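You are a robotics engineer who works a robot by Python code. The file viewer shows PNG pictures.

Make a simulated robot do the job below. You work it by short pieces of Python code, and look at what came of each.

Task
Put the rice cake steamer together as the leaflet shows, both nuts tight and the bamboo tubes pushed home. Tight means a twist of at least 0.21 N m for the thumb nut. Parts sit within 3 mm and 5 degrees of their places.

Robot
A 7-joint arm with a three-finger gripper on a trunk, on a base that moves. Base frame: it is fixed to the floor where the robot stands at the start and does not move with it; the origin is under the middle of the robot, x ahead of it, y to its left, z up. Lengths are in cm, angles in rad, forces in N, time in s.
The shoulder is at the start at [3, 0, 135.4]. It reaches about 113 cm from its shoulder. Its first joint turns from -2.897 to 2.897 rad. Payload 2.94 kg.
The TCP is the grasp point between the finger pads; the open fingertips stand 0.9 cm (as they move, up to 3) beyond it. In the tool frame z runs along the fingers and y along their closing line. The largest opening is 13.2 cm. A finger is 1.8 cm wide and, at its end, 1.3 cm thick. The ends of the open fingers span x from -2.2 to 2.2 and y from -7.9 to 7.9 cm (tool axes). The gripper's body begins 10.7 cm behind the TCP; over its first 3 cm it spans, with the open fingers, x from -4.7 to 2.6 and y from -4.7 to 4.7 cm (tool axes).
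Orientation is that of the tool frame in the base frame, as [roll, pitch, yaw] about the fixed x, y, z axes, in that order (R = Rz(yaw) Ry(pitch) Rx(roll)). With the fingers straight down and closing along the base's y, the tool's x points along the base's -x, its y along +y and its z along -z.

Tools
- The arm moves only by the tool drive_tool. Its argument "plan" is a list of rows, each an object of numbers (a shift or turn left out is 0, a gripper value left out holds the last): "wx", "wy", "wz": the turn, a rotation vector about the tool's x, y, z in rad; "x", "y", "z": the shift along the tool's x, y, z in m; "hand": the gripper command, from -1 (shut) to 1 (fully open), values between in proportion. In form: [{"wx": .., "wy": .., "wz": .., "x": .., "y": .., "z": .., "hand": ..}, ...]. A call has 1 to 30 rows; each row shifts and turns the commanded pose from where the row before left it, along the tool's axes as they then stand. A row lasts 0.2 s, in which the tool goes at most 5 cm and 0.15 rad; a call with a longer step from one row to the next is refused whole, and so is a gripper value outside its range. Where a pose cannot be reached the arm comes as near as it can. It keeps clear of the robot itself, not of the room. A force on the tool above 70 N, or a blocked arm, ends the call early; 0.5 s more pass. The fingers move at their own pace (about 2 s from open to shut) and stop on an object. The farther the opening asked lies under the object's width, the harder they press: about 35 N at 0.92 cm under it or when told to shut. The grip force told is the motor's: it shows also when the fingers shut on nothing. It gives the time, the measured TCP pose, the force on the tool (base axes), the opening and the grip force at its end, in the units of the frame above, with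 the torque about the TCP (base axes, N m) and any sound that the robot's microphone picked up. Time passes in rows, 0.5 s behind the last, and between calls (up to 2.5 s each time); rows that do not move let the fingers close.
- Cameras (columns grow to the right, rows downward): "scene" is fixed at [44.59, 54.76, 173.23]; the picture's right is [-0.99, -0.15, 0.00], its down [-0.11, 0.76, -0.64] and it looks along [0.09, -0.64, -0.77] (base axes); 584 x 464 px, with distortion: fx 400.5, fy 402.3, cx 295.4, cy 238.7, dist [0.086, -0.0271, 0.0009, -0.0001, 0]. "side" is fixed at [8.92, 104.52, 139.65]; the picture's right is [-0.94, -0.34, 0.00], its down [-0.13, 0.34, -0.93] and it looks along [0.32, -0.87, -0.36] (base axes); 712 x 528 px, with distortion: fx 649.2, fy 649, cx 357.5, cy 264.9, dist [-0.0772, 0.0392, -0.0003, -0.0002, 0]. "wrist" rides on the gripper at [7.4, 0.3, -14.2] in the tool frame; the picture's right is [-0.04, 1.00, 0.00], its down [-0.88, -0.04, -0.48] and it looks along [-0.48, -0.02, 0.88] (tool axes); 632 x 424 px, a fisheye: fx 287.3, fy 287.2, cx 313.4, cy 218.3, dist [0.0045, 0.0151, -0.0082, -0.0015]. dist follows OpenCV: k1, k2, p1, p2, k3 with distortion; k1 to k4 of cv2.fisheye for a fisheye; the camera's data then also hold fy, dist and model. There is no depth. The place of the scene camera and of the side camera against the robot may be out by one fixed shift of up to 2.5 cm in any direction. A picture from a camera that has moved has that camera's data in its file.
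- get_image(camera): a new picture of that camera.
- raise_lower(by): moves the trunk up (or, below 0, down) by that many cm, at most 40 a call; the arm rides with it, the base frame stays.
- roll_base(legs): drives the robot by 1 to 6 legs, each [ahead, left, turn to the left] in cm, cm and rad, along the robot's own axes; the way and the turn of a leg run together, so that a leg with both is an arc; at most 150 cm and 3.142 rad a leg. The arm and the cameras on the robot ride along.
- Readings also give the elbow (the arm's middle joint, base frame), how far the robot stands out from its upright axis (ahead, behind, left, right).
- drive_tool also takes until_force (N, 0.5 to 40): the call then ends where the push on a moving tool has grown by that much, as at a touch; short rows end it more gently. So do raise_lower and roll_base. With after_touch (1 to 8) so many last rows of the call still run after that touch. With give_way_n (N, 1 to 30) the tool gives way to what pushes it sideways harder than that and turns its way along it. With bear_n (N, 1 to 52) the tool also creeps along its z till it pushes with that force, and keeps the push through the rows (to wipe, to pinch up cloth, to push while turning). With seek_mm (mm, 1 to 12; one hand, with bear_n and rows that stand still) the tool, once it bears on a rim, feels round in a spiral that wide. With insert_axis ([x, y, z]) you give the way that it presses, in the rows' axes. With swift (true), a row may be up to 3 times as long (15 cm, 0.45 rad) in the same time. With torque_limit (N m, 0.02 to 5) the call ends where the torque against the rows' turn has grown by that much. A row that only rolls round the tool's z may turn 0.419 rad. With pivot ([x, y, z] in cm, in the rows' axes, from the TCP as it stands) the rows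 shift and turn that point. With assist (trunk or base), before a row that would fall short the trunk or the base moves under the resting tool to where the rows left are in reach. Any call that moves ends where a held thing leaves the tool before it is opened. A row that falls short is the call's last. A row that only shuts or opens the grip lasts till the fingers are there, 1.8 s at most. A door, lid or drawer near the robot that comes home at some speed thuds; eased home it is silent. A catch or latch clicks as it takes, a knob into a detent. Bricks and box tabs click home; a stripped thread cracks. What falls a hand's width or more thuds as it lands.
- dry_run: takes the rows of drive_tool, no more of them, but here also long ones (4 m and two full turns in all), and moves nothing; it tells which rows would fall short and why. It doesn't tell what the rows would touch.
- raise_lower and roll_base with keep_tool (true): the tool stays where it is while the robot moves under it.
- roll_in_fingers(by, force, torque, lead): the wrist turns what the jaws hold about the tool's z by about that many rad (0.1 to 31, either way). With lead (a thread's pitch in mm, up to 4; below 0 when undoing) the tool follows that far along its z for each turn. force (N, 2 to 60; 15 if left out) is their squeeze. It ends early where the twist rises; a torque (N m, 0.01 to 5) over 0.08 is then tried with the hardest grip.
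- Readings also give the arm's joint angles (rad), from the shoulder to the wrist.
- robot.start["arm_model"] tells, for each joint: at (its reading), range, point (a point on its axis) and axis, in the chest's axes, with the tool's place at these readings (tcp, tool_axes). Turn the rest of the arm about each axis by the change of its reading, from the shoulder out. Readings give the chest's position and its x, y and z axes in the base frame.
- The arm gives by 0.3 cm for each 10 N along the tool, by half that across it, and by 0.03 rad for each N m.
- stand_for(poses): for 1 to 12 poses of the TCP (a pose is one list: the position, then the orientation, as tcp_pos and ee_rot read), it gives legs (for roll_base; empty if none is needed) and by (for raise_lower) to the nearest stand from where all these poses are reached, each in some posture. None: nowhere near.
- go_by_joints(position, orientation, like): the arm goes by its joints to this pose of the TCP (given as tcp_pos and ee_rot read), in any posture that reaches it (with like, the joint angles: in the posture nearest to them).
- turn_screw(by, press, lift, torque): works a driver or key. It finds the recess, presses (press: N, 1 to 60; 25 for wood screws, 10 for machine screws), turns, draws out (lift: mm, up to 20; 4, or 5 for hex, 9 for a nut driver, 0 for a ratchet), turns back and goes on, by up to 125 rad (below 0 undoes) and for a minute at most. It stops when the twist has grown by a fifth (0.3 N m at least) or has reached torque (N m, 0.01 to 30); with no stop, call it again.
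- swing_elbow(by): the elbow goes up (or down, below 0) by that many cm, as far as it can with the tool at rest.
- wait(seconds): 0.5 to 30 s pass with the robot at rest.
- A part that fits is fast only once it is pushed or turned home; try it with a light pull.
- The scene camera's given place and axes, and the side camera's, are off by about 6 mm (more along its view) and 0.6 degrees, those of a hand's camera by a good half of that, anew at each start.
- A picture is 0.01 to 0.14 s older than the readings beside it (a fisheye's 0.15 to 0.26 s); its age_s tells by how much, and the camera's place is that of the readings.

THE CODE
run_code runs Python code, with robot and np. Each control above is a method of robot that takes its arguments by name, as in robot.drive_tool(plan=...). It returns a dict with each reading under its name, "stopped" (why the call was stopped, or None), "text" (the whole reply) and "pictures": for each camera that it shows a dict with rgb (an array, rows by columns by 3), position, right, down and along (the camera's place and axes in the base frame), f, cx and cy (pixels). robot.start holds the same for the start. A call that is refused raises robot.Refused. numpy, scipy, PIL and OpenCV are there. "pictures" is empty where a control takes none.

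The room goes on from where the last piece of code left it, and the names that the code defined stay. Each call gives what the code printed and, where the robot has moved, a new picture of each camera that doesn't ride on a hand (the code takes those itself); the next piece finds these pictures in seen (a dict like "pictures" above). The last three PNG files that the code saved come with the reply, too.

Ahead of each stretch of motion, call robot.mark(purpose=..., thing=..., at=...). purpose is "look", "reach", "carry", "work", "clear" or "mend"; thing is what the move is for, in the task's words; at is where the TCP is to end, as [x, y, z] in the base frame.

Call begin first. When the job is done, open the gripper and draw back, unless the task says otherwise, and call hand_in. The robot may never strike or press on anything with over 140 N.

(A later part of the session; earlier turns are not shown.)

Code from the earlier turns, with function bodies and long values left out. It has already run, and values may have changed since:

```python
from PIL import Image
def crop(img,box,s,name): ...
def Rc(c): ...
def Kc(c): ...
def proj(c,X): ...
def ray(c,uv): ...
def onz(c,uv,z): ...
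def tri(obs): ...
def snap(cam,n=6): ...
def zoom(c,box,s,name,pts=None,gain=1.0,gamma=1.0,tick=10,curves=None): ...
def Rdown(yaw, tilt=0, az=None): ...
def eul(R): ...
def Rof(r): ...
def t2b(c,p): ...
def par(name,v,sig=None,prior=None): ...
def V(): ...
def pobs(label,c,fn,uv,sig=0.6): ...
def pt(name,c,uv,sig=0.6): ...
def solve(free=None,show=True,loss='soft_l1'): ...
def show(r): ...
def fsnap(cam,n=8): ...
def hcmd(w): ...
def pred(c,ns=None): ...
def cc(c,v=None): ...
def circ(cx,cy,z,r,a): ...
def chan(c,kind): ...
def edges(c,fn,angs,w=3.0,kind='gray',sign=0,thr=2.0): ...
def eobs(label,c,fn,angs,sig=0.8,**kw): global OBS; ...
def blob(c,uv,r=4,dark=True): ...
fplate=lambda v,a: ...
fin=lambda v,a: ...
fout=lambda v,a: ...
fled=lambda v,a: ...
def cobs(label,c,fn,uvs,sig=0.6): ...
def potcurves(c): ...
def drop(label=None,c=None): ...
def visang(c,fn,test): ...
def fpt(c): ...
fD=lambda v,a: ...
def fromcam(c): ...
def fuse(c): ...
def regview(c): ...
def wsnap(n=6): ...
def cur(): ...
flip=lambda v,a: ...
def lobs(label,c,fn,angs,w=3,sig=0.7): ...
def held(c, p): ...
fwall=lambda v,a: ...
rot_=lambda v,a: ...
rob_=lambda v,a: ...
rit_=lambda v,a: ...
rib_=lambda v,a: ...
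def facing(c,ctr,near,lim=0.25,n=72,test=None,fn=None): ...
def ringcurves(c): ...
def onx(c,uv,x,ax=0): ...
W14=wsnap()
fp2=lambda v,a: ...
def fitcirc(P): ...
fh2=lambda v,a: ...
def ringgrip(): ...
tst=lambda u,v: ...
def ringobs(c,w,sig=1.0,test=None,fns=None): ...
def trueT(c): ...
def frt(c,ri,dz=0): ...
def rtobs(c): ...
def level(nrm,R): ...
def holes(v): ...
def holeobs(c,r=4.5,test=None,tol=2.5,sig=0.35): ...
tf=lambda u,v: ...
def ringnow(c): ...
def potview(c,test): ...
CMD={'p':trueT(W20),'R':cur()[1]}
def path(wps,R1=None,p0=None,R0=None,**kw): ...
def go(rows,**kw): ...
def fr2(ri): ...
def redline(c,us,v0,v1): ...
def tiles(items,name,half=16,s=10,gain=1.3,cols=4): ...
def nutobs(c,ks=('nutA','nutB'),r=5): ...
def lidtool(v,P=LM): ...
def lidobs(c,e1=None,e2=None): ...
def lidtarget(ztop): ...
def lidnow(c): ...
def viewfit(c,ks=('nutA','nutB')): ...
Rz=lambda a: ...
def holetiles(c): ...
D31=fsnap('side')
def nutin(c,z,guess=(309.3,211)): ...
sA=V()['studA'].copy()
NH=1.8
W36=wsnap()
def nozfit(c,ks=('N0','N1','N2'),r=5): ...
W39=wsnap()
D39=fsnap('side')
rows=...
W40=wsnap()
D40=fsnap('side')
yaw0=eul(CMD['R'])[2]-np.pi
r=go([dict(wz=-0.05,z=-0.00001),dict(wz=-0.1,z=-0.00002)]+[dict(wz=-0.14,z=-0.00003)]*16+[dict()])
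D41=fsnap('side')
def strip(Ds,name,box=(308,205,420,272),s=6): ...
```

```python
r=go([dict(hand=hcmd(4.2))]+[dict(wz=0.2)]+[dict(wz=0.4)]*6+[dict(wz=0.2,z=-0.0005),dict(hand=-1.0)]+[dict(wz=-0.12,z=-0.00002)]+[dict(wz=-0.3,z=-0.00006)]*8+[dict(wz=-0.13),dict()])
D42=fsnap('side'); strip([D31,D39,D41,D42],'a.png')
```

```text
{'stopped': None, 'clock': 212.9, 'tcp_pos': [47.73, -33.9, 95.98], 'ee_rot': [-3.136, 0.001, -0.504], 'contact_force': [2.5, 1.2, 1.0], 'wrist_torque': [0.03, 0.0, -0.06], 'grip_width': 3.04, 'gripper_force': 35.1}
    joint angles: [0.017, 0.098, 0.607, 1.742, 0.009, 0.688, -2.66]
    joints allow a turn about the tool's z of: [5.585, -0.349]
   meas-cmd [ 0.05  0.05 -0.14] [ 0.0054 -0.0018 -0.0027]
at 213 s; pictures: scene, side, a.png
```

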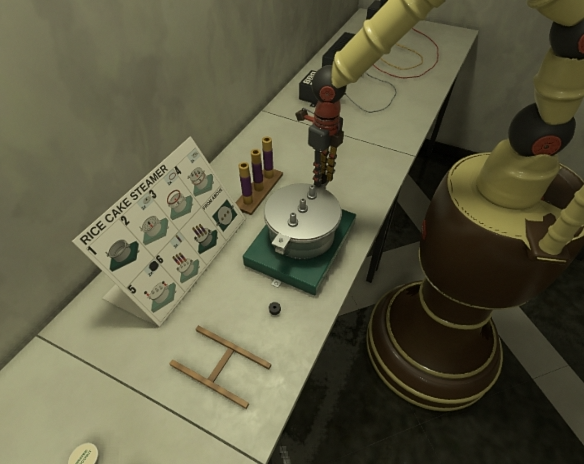

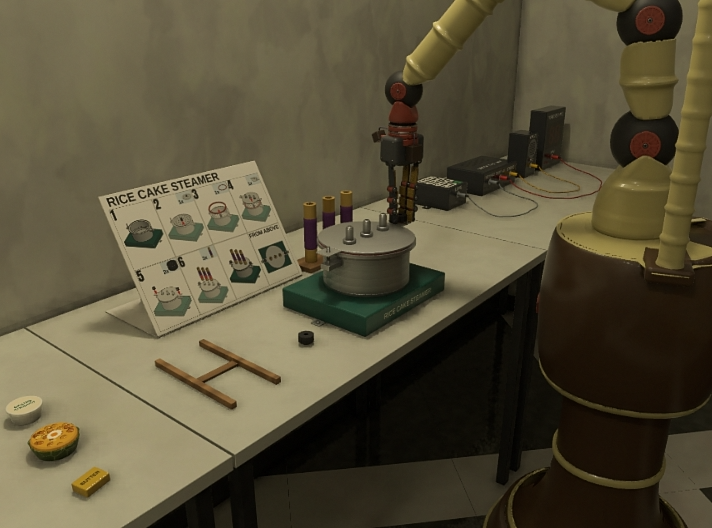

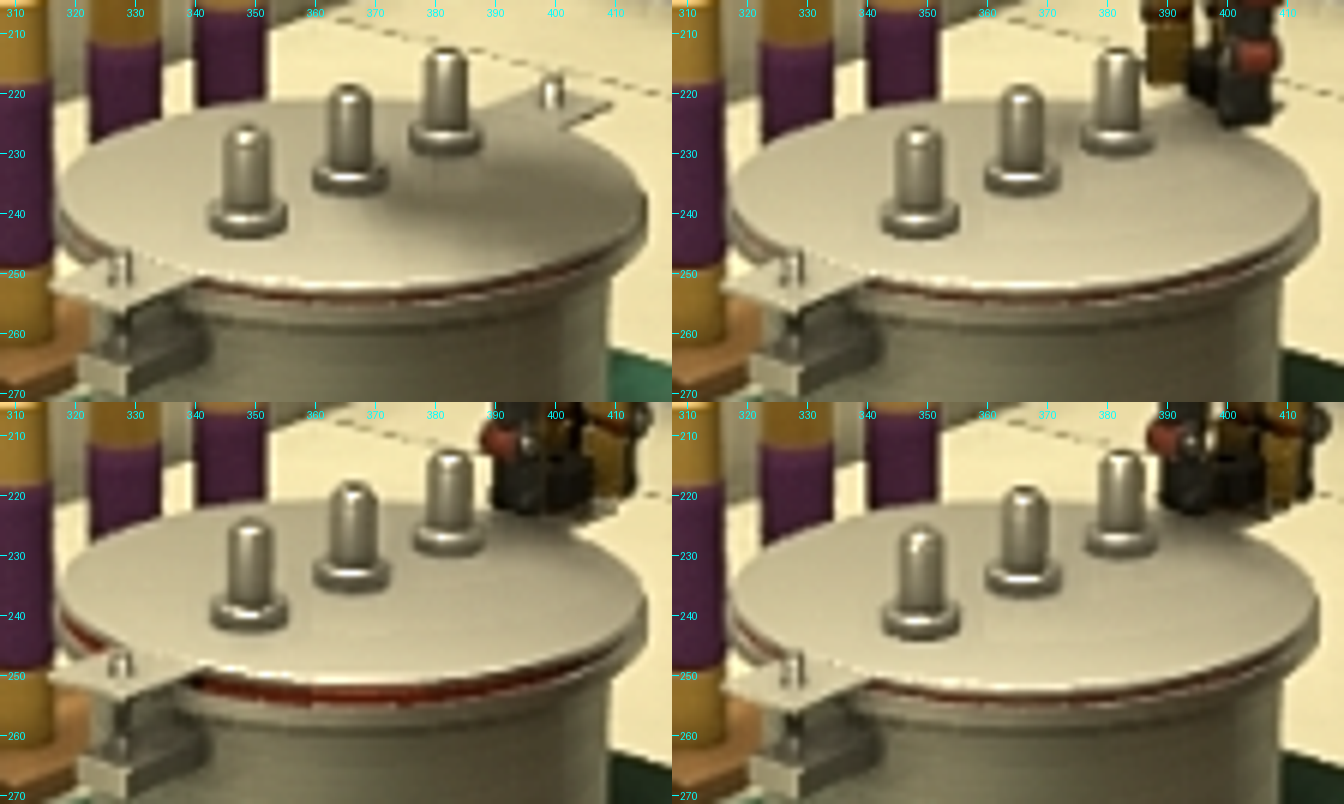

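```python
nB=V()['nutB'].copy()
robot.mark(purpose='reach',thing='thumb nut',at=[float(nB[0]),float(nB[1]),81.2])
p=CMD['p']
r=go([dict(hand=hcmd(5.2))]+path([p+[0,0,6.5],[nB[0]-0.5,nB[1]-1.5,102.5],[nB[0],nB[1],85.5]],Rdown(2.8),step=4.2,blend=5.5)+[dict(),dict()])
W43=wsnap(); regview(W43); viewfit(W43,('nutB',)); D43=fsnap('side'); S43=fsnap('scene')
print(trueT(W43)-CMD['p'])
zoom(W43,(0,0,632,424),2,'a.png',pts=pred(W43,['nutB','N0','N1','N2','studB']),gain=1.2,tick=50)
zoom(D43,(300,195,430,280),9,'c.png',gain=1.6)
```

```text
{'stopped': None, 'clock': 217.6, 'tcp_pos': [55.96, 1.79, 85.54], 'ee_rot': [-3.139, -0.004, -0.346], 'contact_force': [0.1, -0.3, -0.1], 'wrist_torque': [0.0, 0.0, 0.0], 'grip_width': 5.2, 'gripper_force': 0.1}
    mean force: [0.23, -0.05, -0.71]
    joint angles: [-0.541, 0.635, 0.499, 1.225, -0.002, 0.773, -2.253]
    joints allow a turn about the tool's z of: [5.236, -0.698]
   meas-cmd [0.21 0.04 0.04] [ 0.0011 -0.0046 -0.0044]
nutB [-0.8 -0.5] cost 111.2 n 1999 bad [('N1', 'W39', 1.11)]
nutB [-0.1 -0.1] W44_p      [0.04 0.03 0.  ] +- [0.03 0.03 0.06]
W44_w      [-0.0002  0.0004  0.    ] +- [0.0011 0.0011 0.0012]
cost 111.2 n 1999 bad [('N1', 'W39', 1.11)]
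[0.28664701 0.07813375 0.06489043]
at 218 s; pictures: scene, side, a.png, c.png
```

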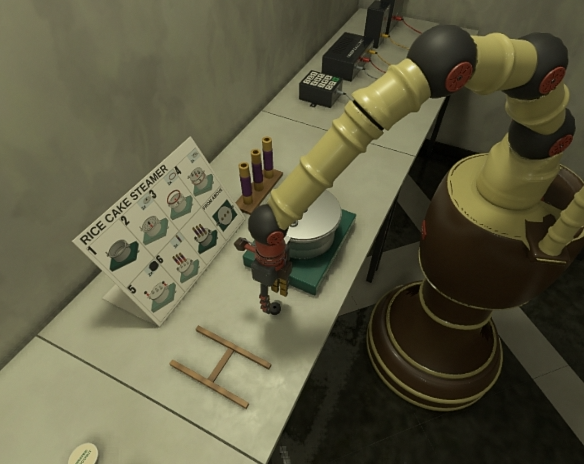

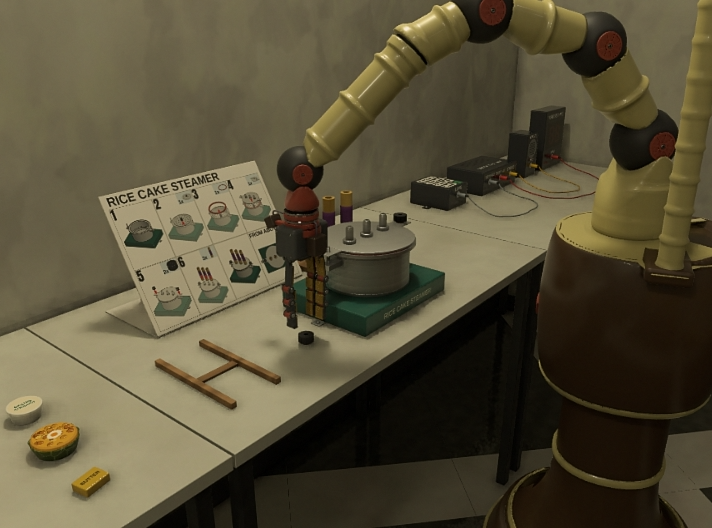

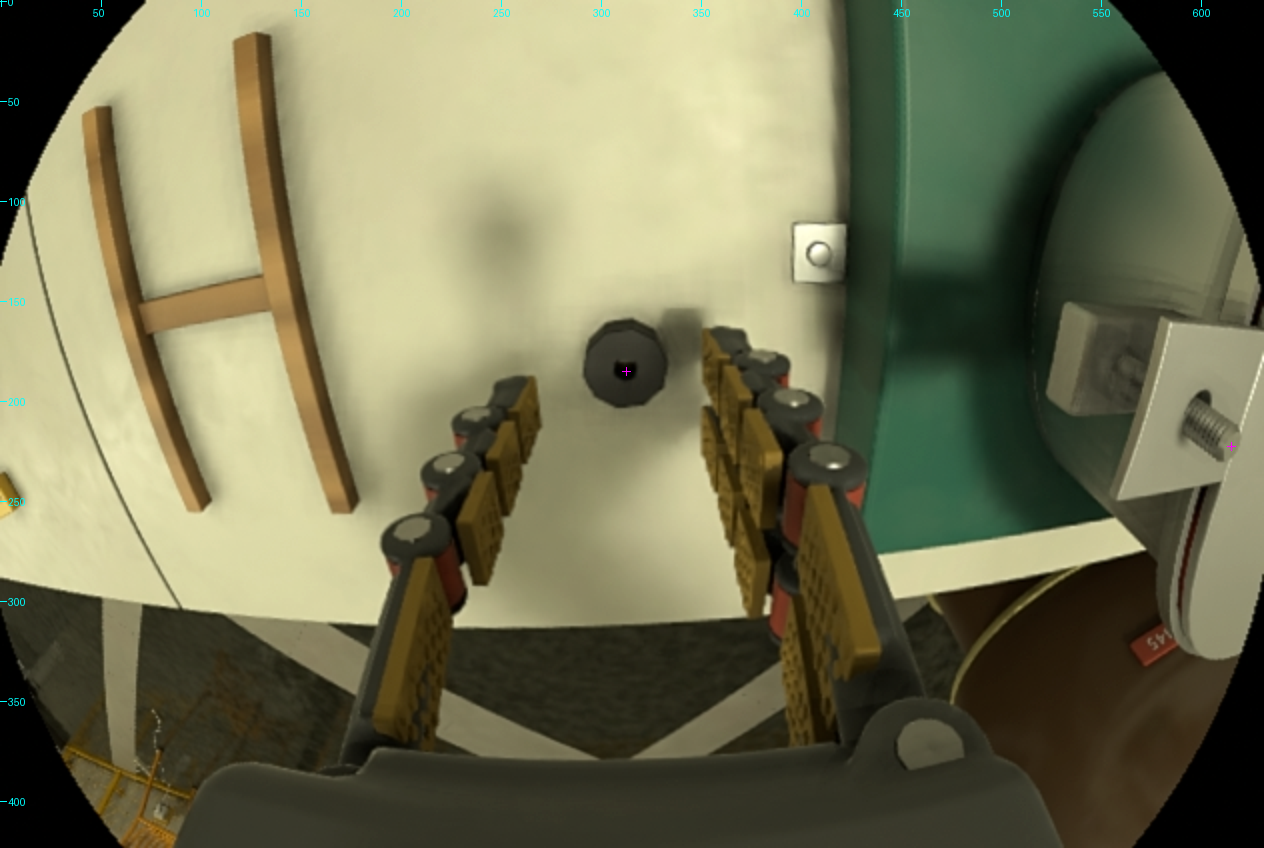

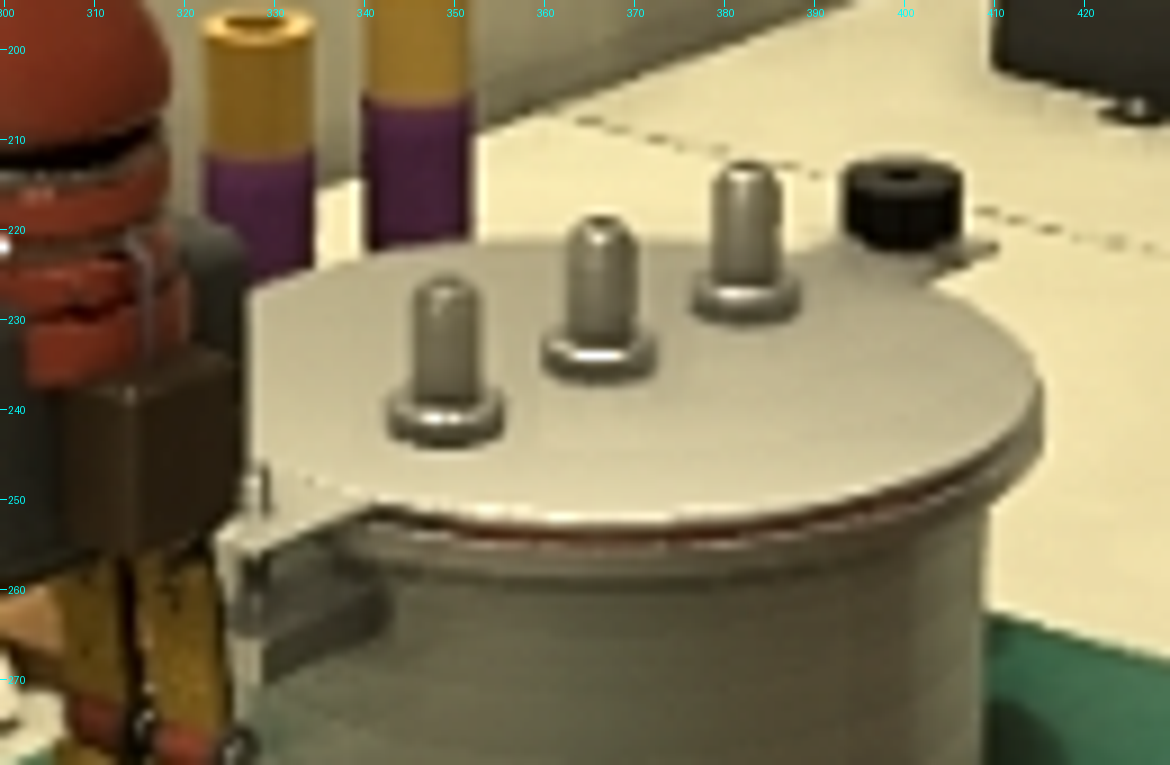

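```python
CMD['p']=CMD['p']+[0.2,0.05,0]
r=go(path([[nB[0],nB[1],83.5],[nB[0],nB[1],81.25]],step=1.4,blend=1)+[dict(hand=-1.0),dict()])
W44=wsnap(); ztB=trueT(W44)[2]-79.66
qn=nutin(W44,ztB)
sB=V()['studB'].copy(); Rn=Rdown(2.95)
t=sB+[0,0,0.8]-Rn@(qn+[0,0,NH]); print(t)
robot.mark(purpose='carry',thing='thumb nut',at=[float(x) for x in t-[0,0,1.4]])
r=go(path([[nB[0],nB[1]-0.3,100.3],[t[0],t[1],100.3],t],Rn,step=3,blend=5,rspan=(0.15,0.85))+[dict(),dict()])
W45=wsnap(); regview(W45); D45=fsnap('side')
zoom(W45,(200,40,620,330),3,'a.png',pts=pred(W45,['N0','N1','N2','studB','baseFL','baseBL','screwL']),gain=1.2,tick=20)
zoom(W45,(275,155,345,240),10,'b.png',gain=3.0,gamma=.8,tick=5)
zoom(D45,(300,210,360,275),14,'c.png',gain=1.6)
```

```text
{'stopped': None, 'clock': 220.3, 'tcp_pos': [55.73, 1.91, 81.11], 'ee_rot': [3.139, -0.003, -0.345], 'contact_force': [-0.7, -0.5, 0.4], 'wrist_torque': [0.0, 0.0, -0.01], 'grip_width': 2.99, 'gripper_force': 35.2}
    mean force: [-0.58, 0.34, -0.07]
    joint angles: [-0.545, 0.693, 0.52, 1.204, -0.003, 0.717, -2.25]
    joints allow a turn about the tool's z of: [5.236, -0.698]
   meas-cmd [-0.02  0.16 -0.14] [-0.0035 -0.002  -0.0034]
hole px [310.4 208.5] in tool [0.047 0.071 1.41 ]
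[55.71970179 -9.97942122 97.74576153]
{'stopped': None, 'clock': 223.5, 'tcp_pos': [55.47, -10.01, 97.7], 'ee_rot': [-3.141, -0.002, -0.194], 'contact_force': [0.7, -0.1, 0.1], 'wrist_torque': [0.02, 0.01, 0.02], 'grip_width': 2.99, 'gripper_force': 35.0}
    mean force: [0.25, 0.04, -0.45]
    joint angles: [-0.382, 0.356, 0.492, 1.419, -0.002, 0.867, -2.564]
    joints allow a turn about the tool's z of: [5.585, -0.349]
   meas-cmd [-0.25 -0.03 -0.05] [ 0.0002 -0.0021 -0.0024]
at 223 s; pictures: scene, side, a.png, b.png, c.png
```

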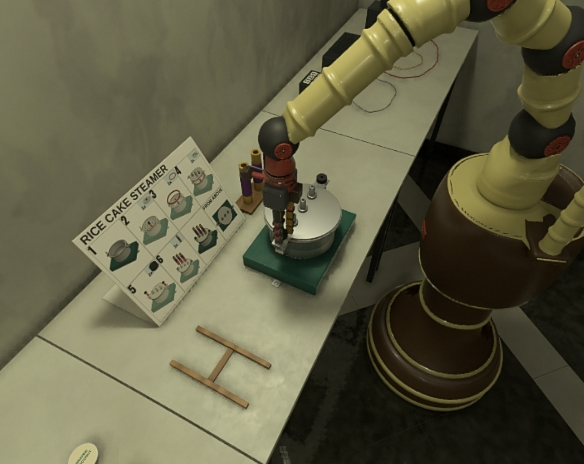

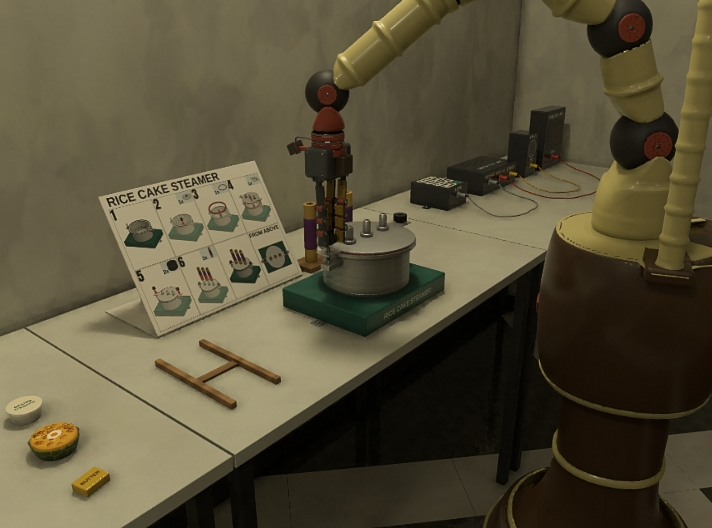

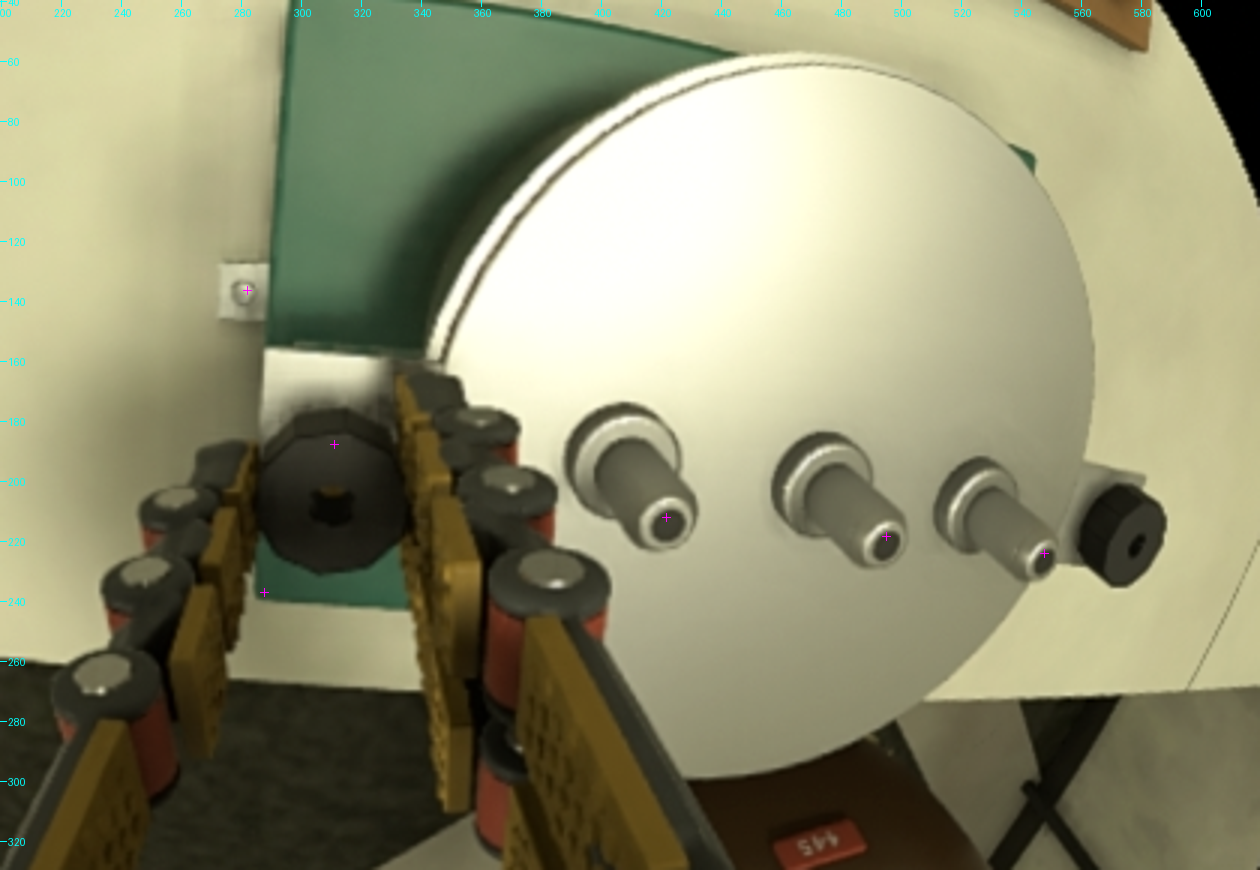

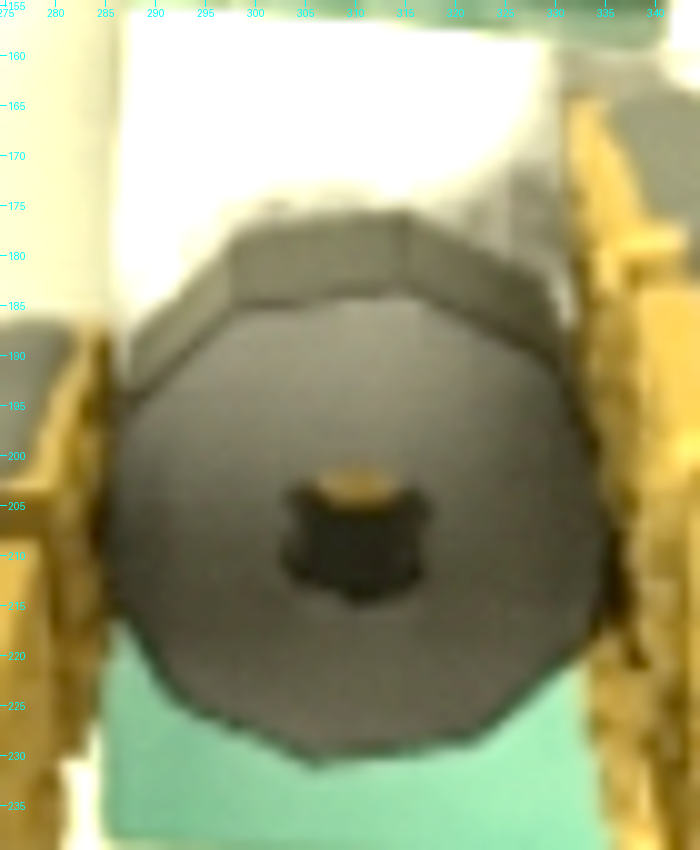

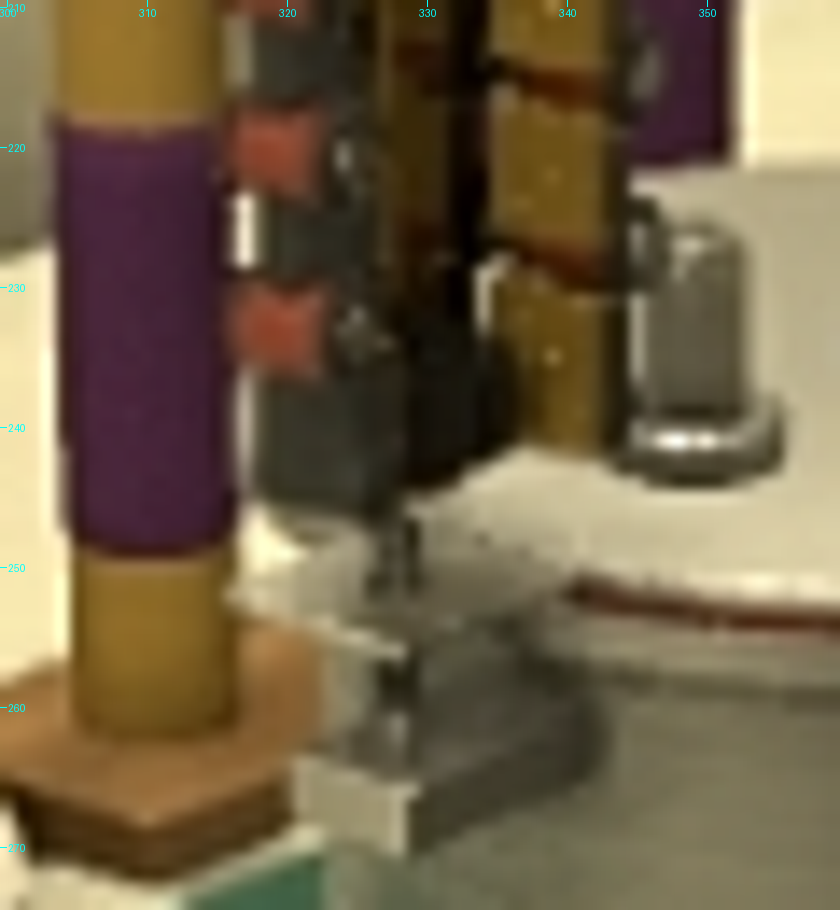

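```python
drop(None,W36)
pt('screwL',W43,(409.2,126),0.5); pt('studB',W43,(614.3,221.3),1.0); pt('screwL',W14,(401.5,136.3),0.8); pt('screwL',W45,(280.6,136.7),0.5)
par('nAz',94.45,0.1); pobs('nAtop',W45,lambda v:np.r_[v['studA'][:2],v['nAz']],blob(W45,(578,221),4.5),0.5)
nz=[blob(W45,u,6.5) for u in[(422,214),(494.7,220.3),(547,225.3)]]
par('lid2',[51.72,-22.05,96.3,1.245],[.08,.08,.05,.006])
def nozs(v): q=v['lid2']; return np.array([[q[0]+s*5.81*np.cos(q[3]),q[1]+s*5.81*np.sin(q[3]),q[2]] for s in(-1,0,1)])
pobs('noz',W45,nozs,nz[::-1],0.4)
solve(free=['screwL','nAz','lid2',W43['id']+'_p',W43['id']+'_w',W45['id']+'_p',W45['id']+'_w'])
qn=onx(W45,(310,208),ztB,2)
nb=held(W45,qn+[0,0,NH])[0]; e=sB-nb; print(qn,nb,e,trueT(W45)-CMD['p'])
rows=path([CMD['p']+[e[0]*0.6,e[1]*0.6,-0.35]],step=0.2,ease=False)+path([[0,0,-1.6]],p0=np.zeros(3),step=0.12,ease=False)
r=go(rows,until_force=4)
W46=wsnap(); regview(W46)
pobs('noz',W46,nozs,[blob(W46,u,6.5) for u in proj(cc(W46),nozs(V()))],0.4); solve(free=[W46['id']+'_p',W46['id']+'_w'],show=False)
print(held(W46,qn+[0,0,NH])[0]-sB)
zoom(W46,(200,40,620,330),3,'a.png',pts=proj(cc(W46),nozs(V())),gain=1.2,tick=20)
```

```text
screwL     [56.93 -6.67 78.13] +- [0.04 0.04 0.1 ]
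nAz        [94.53] +- [0.07]
lid2       [ 51.67 -22.1   96.32   1.24] +- [0.05 0.05 0.04 0.  ]
W44_p      [ 0.04  0.05 -0.02] +- [0.03 0.03 0.04]
W44_w      [-0.0001  0.0003  0.0004] +- [0.0011 0.0011 0.0012]
W46_p      [ 0.   -0.09  0.03] +- [0.04 0.04 0.05]
W46_w      [ 0.0006  0.0001 -0.0004] +- [0.0012 0.0011 0.0011]
cost 110.5 n 2025 bad []
[0.07998624 0.05121912 1.41048717] [55.59530047 -9.98051119 94.40602266] [ 0.15730813 -0.07812102 -0.67074831] [-0.19958964  0.06653265 -0.12943935]
{'stopped': "stopped in row 12: the force on the tool changed by as much as was asked; the commanded pose now lies on the row's line, as far along as the tool got", 'clock': 226.4, 'tcp_pos': [55.71, -10.03, 96.38], 'ee_rot': [-3.141, -0.003, -0.194], 'contact_force': [1.8, 0.9, -0.3], 'wrist_torque': [-0.02, -0.03, 0.04], 'grip_width': 2.99, 'gripper_force': 35.0}
    joint angles: [-0.382, 0.37, 0.501, 1.417, -0.003, 0.845, -2.564]
    joints allow a turn about the tool's z of: [5.585, -0.349]
    stopped in row 12: the force on the tool changed by as much as was asked; the commanded pose now lies on the row's line, as far along as the tool got
cost 109.9 n 2017 bad []
[-0.01721407  0.00756033 -0.50074576]
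at 226 s; pictures: scene, side, a.png
```

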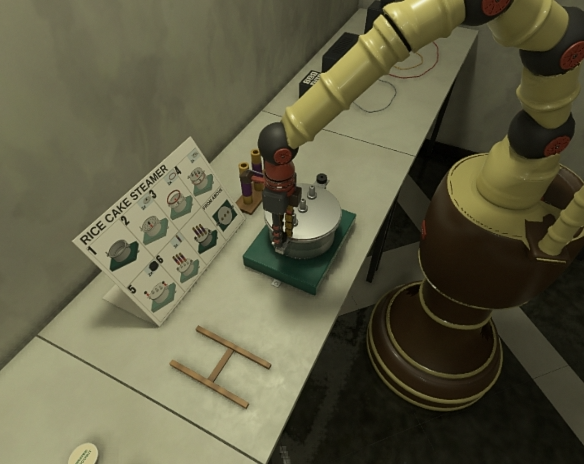

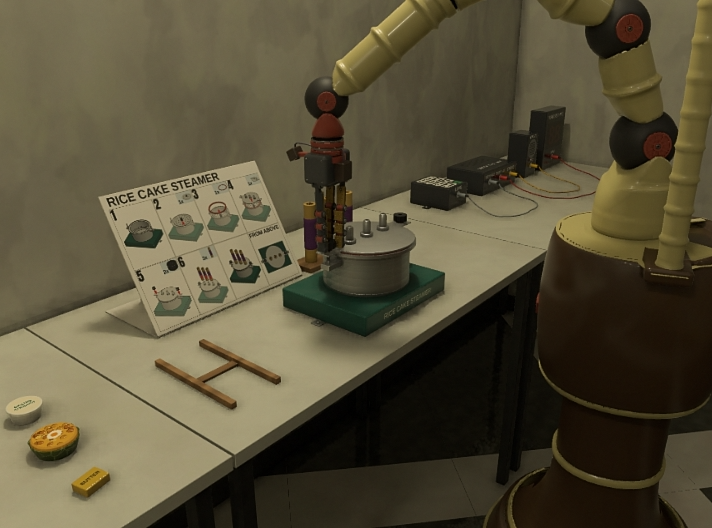

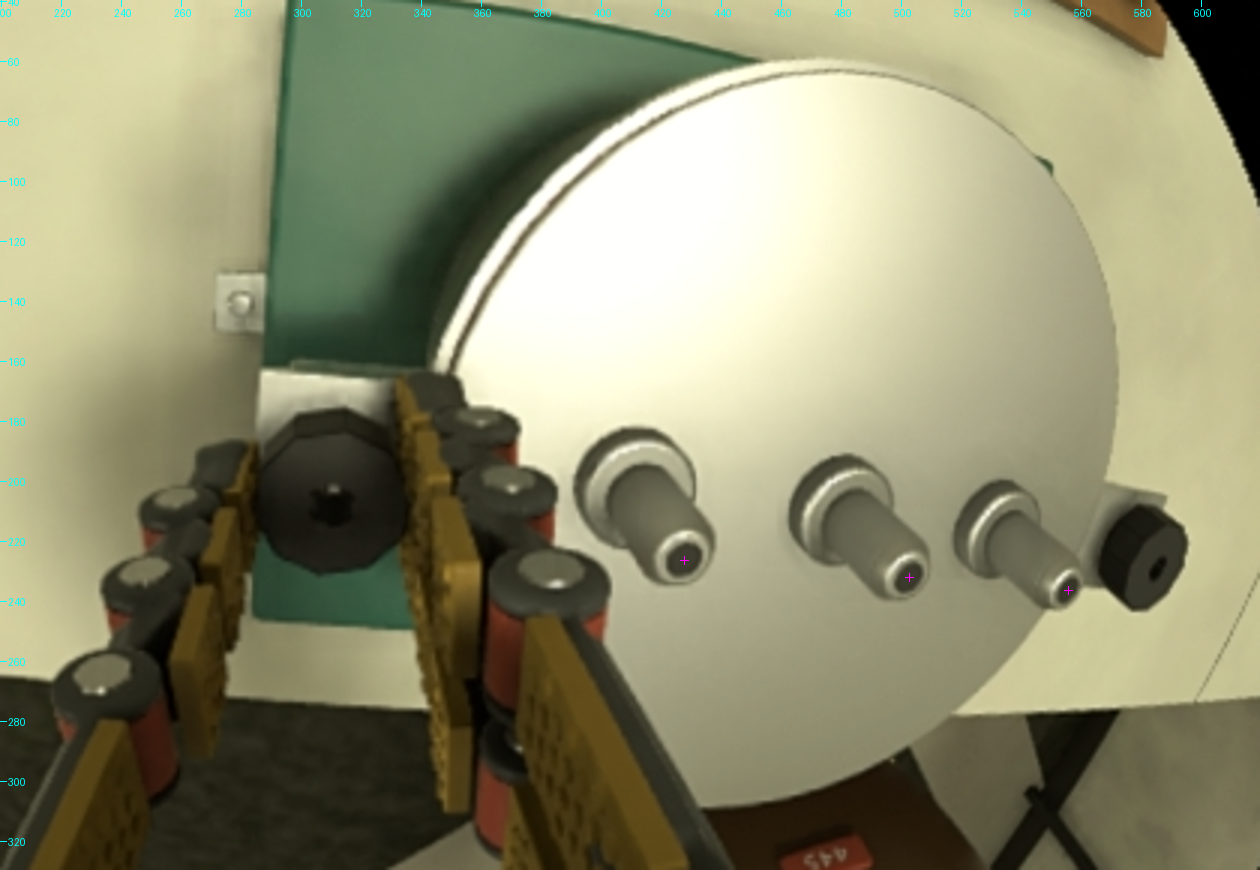

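```python
robot.mark(purpose='work',thing='thumb nut',at=[float(sB[0]),float(sB[1]),95.9])
r=go([dict(wz=0.15)]+[dict(wz=0.3125)]*16+[dict(wz=0.1)],bear_n=6,pivot=[float(qn[0]),float(qn[1]),0.0],torque_limit=0.3)
def back(a,extra=None):
    n=int(np.ceil((a-0.4)/0.41)); return [dict(hand=hcmd(4.1))]+(extra or [])+[dict(wz=-0.2)]+[dict(wz=-(a-0.4)/n)]*n+[dict(wz=-0.2)]
CMD['p']=CMD['p']+[0,0,-0.15]
yaw0=eul(CMD['R'])[2]-np.pi
r=go(back(5.25,path([[sB[0],sB[1],96.38]],Rdown(yaw0+0.03),step=0.3,ease=False))+[dict()])
W47=wsnap(); regview(W47)
def nutcheck(c):
    nz=[blob(c,u,6.5) for u in proj(cc(c),nozs(V()))]
    drop('noz',c); pobs('noz',c,nozs,nz,0.4); solve(free=[c['id']+'_p',c['id']+'_w'],show=False)
    T=trueT(c); print('true TCP',np.round(T,2),'-stud',np.round(T-sB,2))
    zoom(c,(260,150,380,260),8,'a.png',pts=proj(cc(c),[np.r_[sB[:2],z] for z in(94.45,94.95)]),gain=2.0,gamma=.8)
    return T
T=nutcheck(W47)
```

```text
{'stopped': None, 'clock': 230.4, 'tcp_pos': [55.56, -10.07, 96.39], 'ee_rot': [3.137, -0.003, 0.841], 'contact_force': [2.5, -2.6, 5.8], 'wrist_torque': [0.01, 0.09, 0.04], 'grip_width': 2.99, 'gripper_force': 35.0}
    joint angles: [-0.382, 0.37, 0.504, 1.414, -0.005, 0.843, 2.684]
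    joints allow a turn about the tool's z of: [0.175, -5.585]
{'stopped': None, 'clock': 234.9, 'tcp_pos': [55.7, -10.22, 96.13], 'ee_rot': [3.138, -0.001, -0.159], 'contact_force': [-0.4, 0.1, 0.1], 'wrist_torque': [0.02, -0.04, -0.07], 'grip_width': 4.19, 'gripper_force': 0.0}
    joint angles: [-0.379, 0.372, 0.51, 1.41, -0.003, 0.846, -2.602]
    joints allow a turn about the tool's z of: [5.585, -0.349]
   meas-cmd [-0.05 -0.16 -0.25] [-0.0037 -0.0004  0.0032]
cost 141.6 n 2023 bad [('noz', 'W48', 1.39)]
true TCP [55.29 -9.89 96.27] -stud [-0.47  0.16  2.54]
at 235 s; pictures: scene, side, a.png
```

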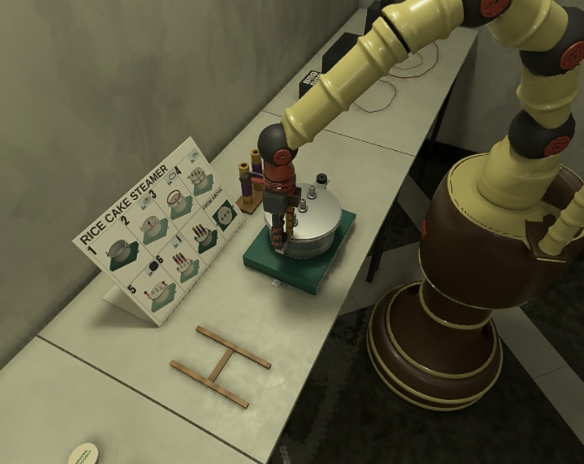

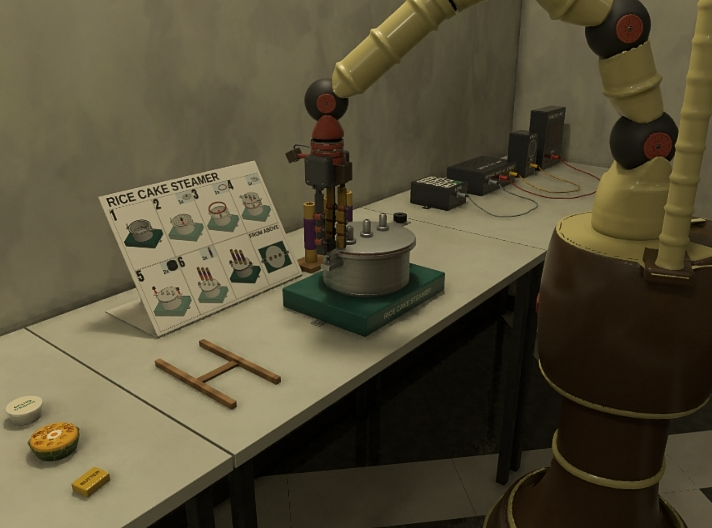

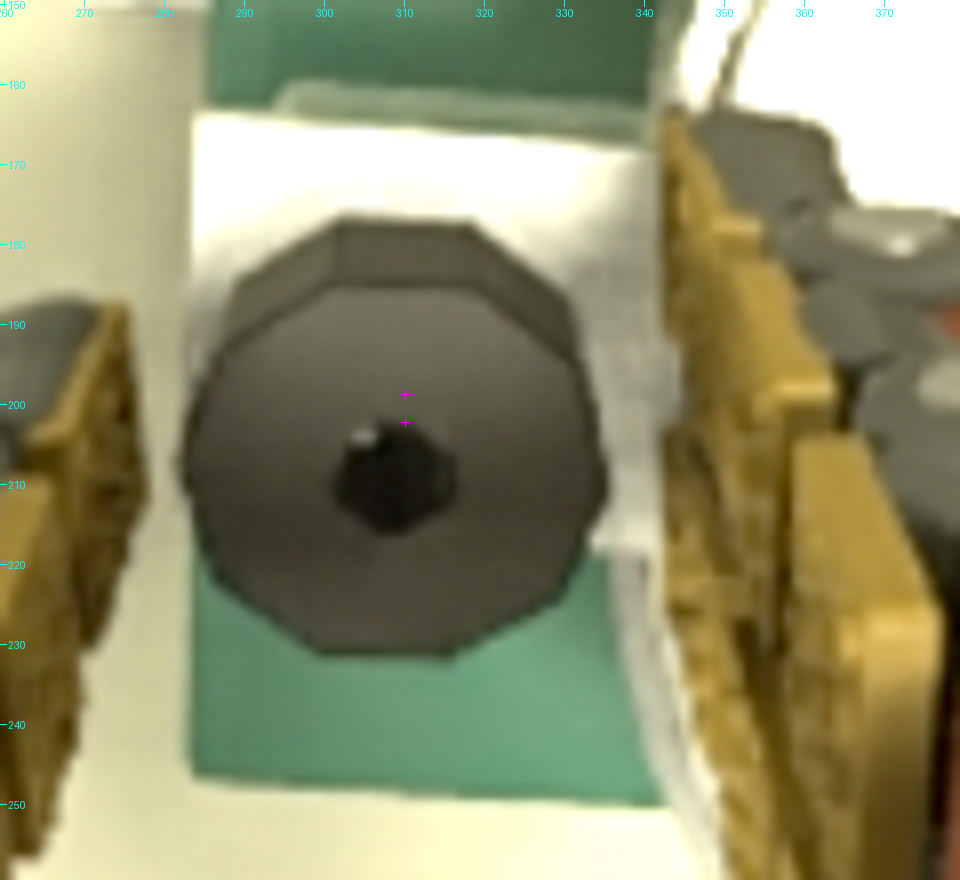

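```python
drop(None,W47); CMD['p']=CMD['p']+[0,-0.08,-0.2]
def stroke(a,lim,st=0.38):
    n=int(np.ceil((a-0.3)/st)); L=0.00125/(2*np.pi)
    return go([dict(hand=-1.0),dict(wz=0.15,z=0.15*L)]+[dict(wz=(a-0.3)/n,z=(a-0.3)/n*L)]*n+[dict(wz=0.15,z=0.15*L)],torque_limit=lim)
turned=5.25
for i in range(3):
    r=stroke(5.25,0.2)
    if r['stopped']: break
    turned+=5.25
    r=go(back(5.25,[dict(z=-0.0008)]))
print(turned)
W48=wsnap(); D48=fsnap('side')
zoom(W48,(260,150,380,260),8,'b.png',gain=2.0,gamma=.8)
zoom(D48,(300,195,430,280),9,'c.png',gain=1.6)
```

```text
{'stopped': None, 'clock': 239.6, 'tcp_pos': [55.61, -10.02, 95.97], 'ee_rot': [-3.14, 0.007, 0.872], 'contact_force': [-4.7, -0.6, 0.5], 'wrist_torque': [0.0, 0.12, -0.02], 'grip_width': 3.05, 'gripper_force': 35.0}
    joint angles: [-0.379, 0.38, 0.508, 1.401, -0.002, 0.853, 2.649]
    joints allow a turn about the tool's z of: [0.349, -5.585]
   meas-cmd [-0.14  0.12 -0.11] [-0.0043  0.0057  0.001 ]
{'stopped': None, 'clock': 244.7, 'tcp_pos': [55.68, -9.98, 96.0], 'ee_rot': [3.139, 0.002, -0.152], 'contact_force': [-0.3, 0.3, -0.8], 'wrist_torque': [-0.01, 0.0, 0.01], 'grip_width': 4.06, 'gripper_force': 0.1}
    joint angles: [-0.379, 0.375, 0.51, 1.403, 0.0, 0.848, -2.608]
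    joints allow a turn about the tool's z of: [5.585, -0.349]
   meas-cmd [-0.07  0.16 -0.16] [-0.0022  0.0024  0.0102]
{'stopped': None, 'clock': 249.2, 'tcp_pos': [55.74, -10.0, 95.98], 'ee_rot': [3.138, -0.002, 0.866], 'contact_force': [5.5, -0.1, -0.3], 'wrist_torque': [0.03, -0.29, 0.04], 'grip_width': 2.98, 'gripper_force': 34.8}
    joint angles: [-0.379, 0.37, 0.511, 1.412, -0.002, 0.838, 2.656]
    joints allow a turn about the tool's z of: [0.349, -5.585]
   meas-cmd [-0.01  0.14 -0.07] [-0.0008 -0.004  -0.005 ]
{'stopped': None, 'clock': 253.8, 'tcp_pos': [55.65, -10.03, 95.93], 'ee_rot': [-3.139, 0.007, -0.155], 'contact_force': [-0.3, -0.6, -0.8], 'wrist_torque': [-0.01, -0.02, -0.02], 'grip_width': 4.14, 'gripper_force': 0.2}
    joint angles: [-0.377, 0.377, 0.508, 1.405, 0.009, 0.85, -2.615]
    joints allow a turn about the tool's z of: [5.585, -0.349]
   meas-cmd [-0.1   0.11 -0.2 ] [0.0037 0.0065 0.0072]
{'stopped': None, 'clock': 258.4, 'tcp_pos': [55.65, -10.14, 95.91], 'ee_rot': [3.141, 0.002, 0.872], 'contact_force': [-1.2, 2.3, 0.0], 'wrist_torque': [0.03, -0.04, 0.03], 'grip_width': 3.0, 'gripper_force': 35.0}
    joint angles: [-0.377, 0.375, 0.511, 1.408, 0.002, 0.841, 2.644]
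    joints allow a turn about the tool's z of: [0.349, -5.585]
   meas-cmd [-0.1  -0.   -0.12] [-0.0019  0.0008  0.001 ]
{'stopped': None, 'clock': 262.7, 'tcp_pos': [55.69, -10.1, 95.96], 'ee_rot': [-3.14, -0.001, -0.162], 'contact_force': [-0.8, -0.5, 0.1], 'wrist_torque': [-0.01, 0.02, -0.02], 'grip_width': 4.04, 'gripper_force': 0.1}
    joint angles: [-0.379, 0.375, 0.511, 1.407, 0.002, 0.843, -2.602]
    joints allow a turn about the tool's z of: [5.585, -0.349]
   meas-cmd [-0.06  0.04 -0.15] [ 0.0014 -0.0012  0.0002]
21.0
at 263 s; pictures: scene, side, b.png, c.png
```

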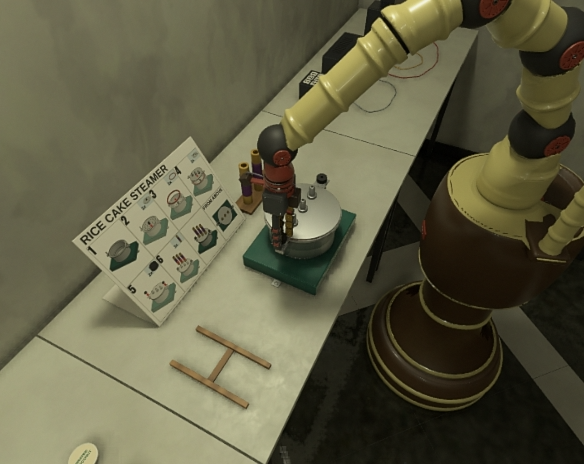

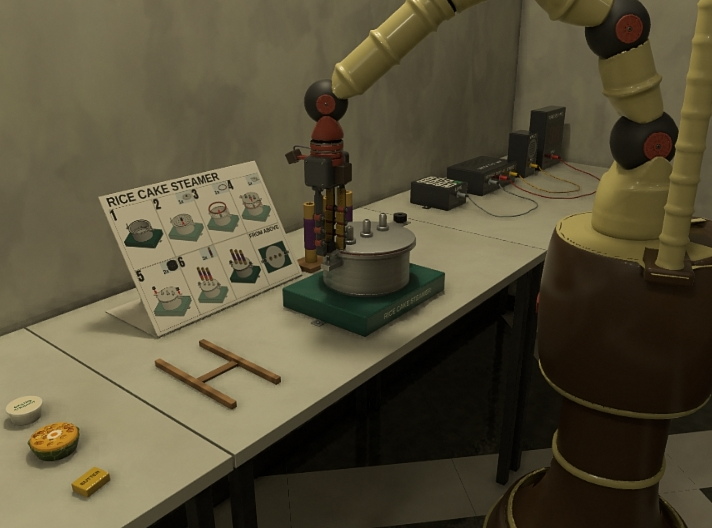

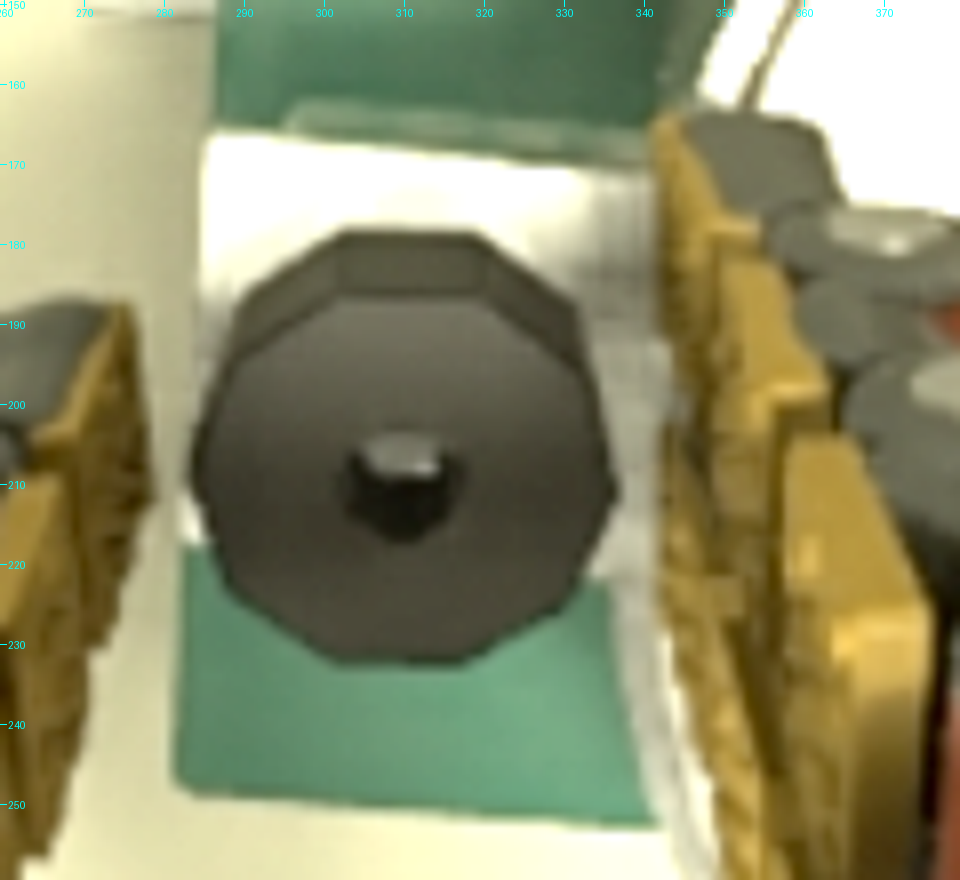

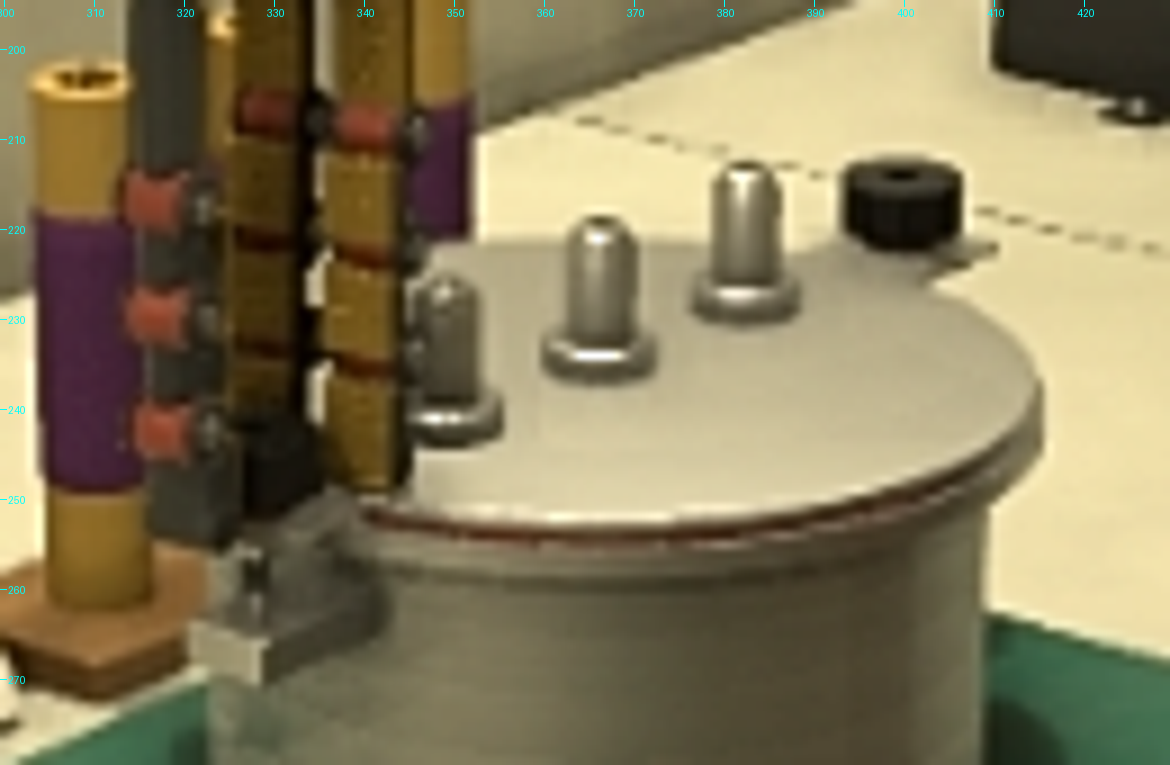

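```python
L=0.00125/(2*np.pi)
r=go([dict(z=-0.0012),dict(hand=-1.0)]+[dict(wz=0.2,z=0.2*L)]*26+[dict(),dict()],torque_limit=0.15)
D49=fsnap('side'); zoom(D49,(300,195,430,280),9,'c.png',gain=1.6)
```

```text
{'stopped': 'stopped in row 25: the torque grew by the amount asked; the commanded pose is now the measured one', 'clock': 270.1, 'tcp_pos': [55.67, -10.16, 95.91], 'ee_rot': [-3.14, 0.003, 1.638], 'contact_force': [0.2, 2.0, -0.3], 'wrist_torque': [0.0, -0.06, -0.1], 'grip_width': 3.03, 'gripper_force': 35.2}
    joint angles: [-0.379, 0.375, 0.511, 1.407, -0.003, 0.843, 1.885]
    joints allow a turn about the tool's z of: [1.047, -4.887]
    stopped in row 25: the torque grew by the amount asked; the commanded pose is now the measured one
at 270 s; pictures: scene, side, c.png
```

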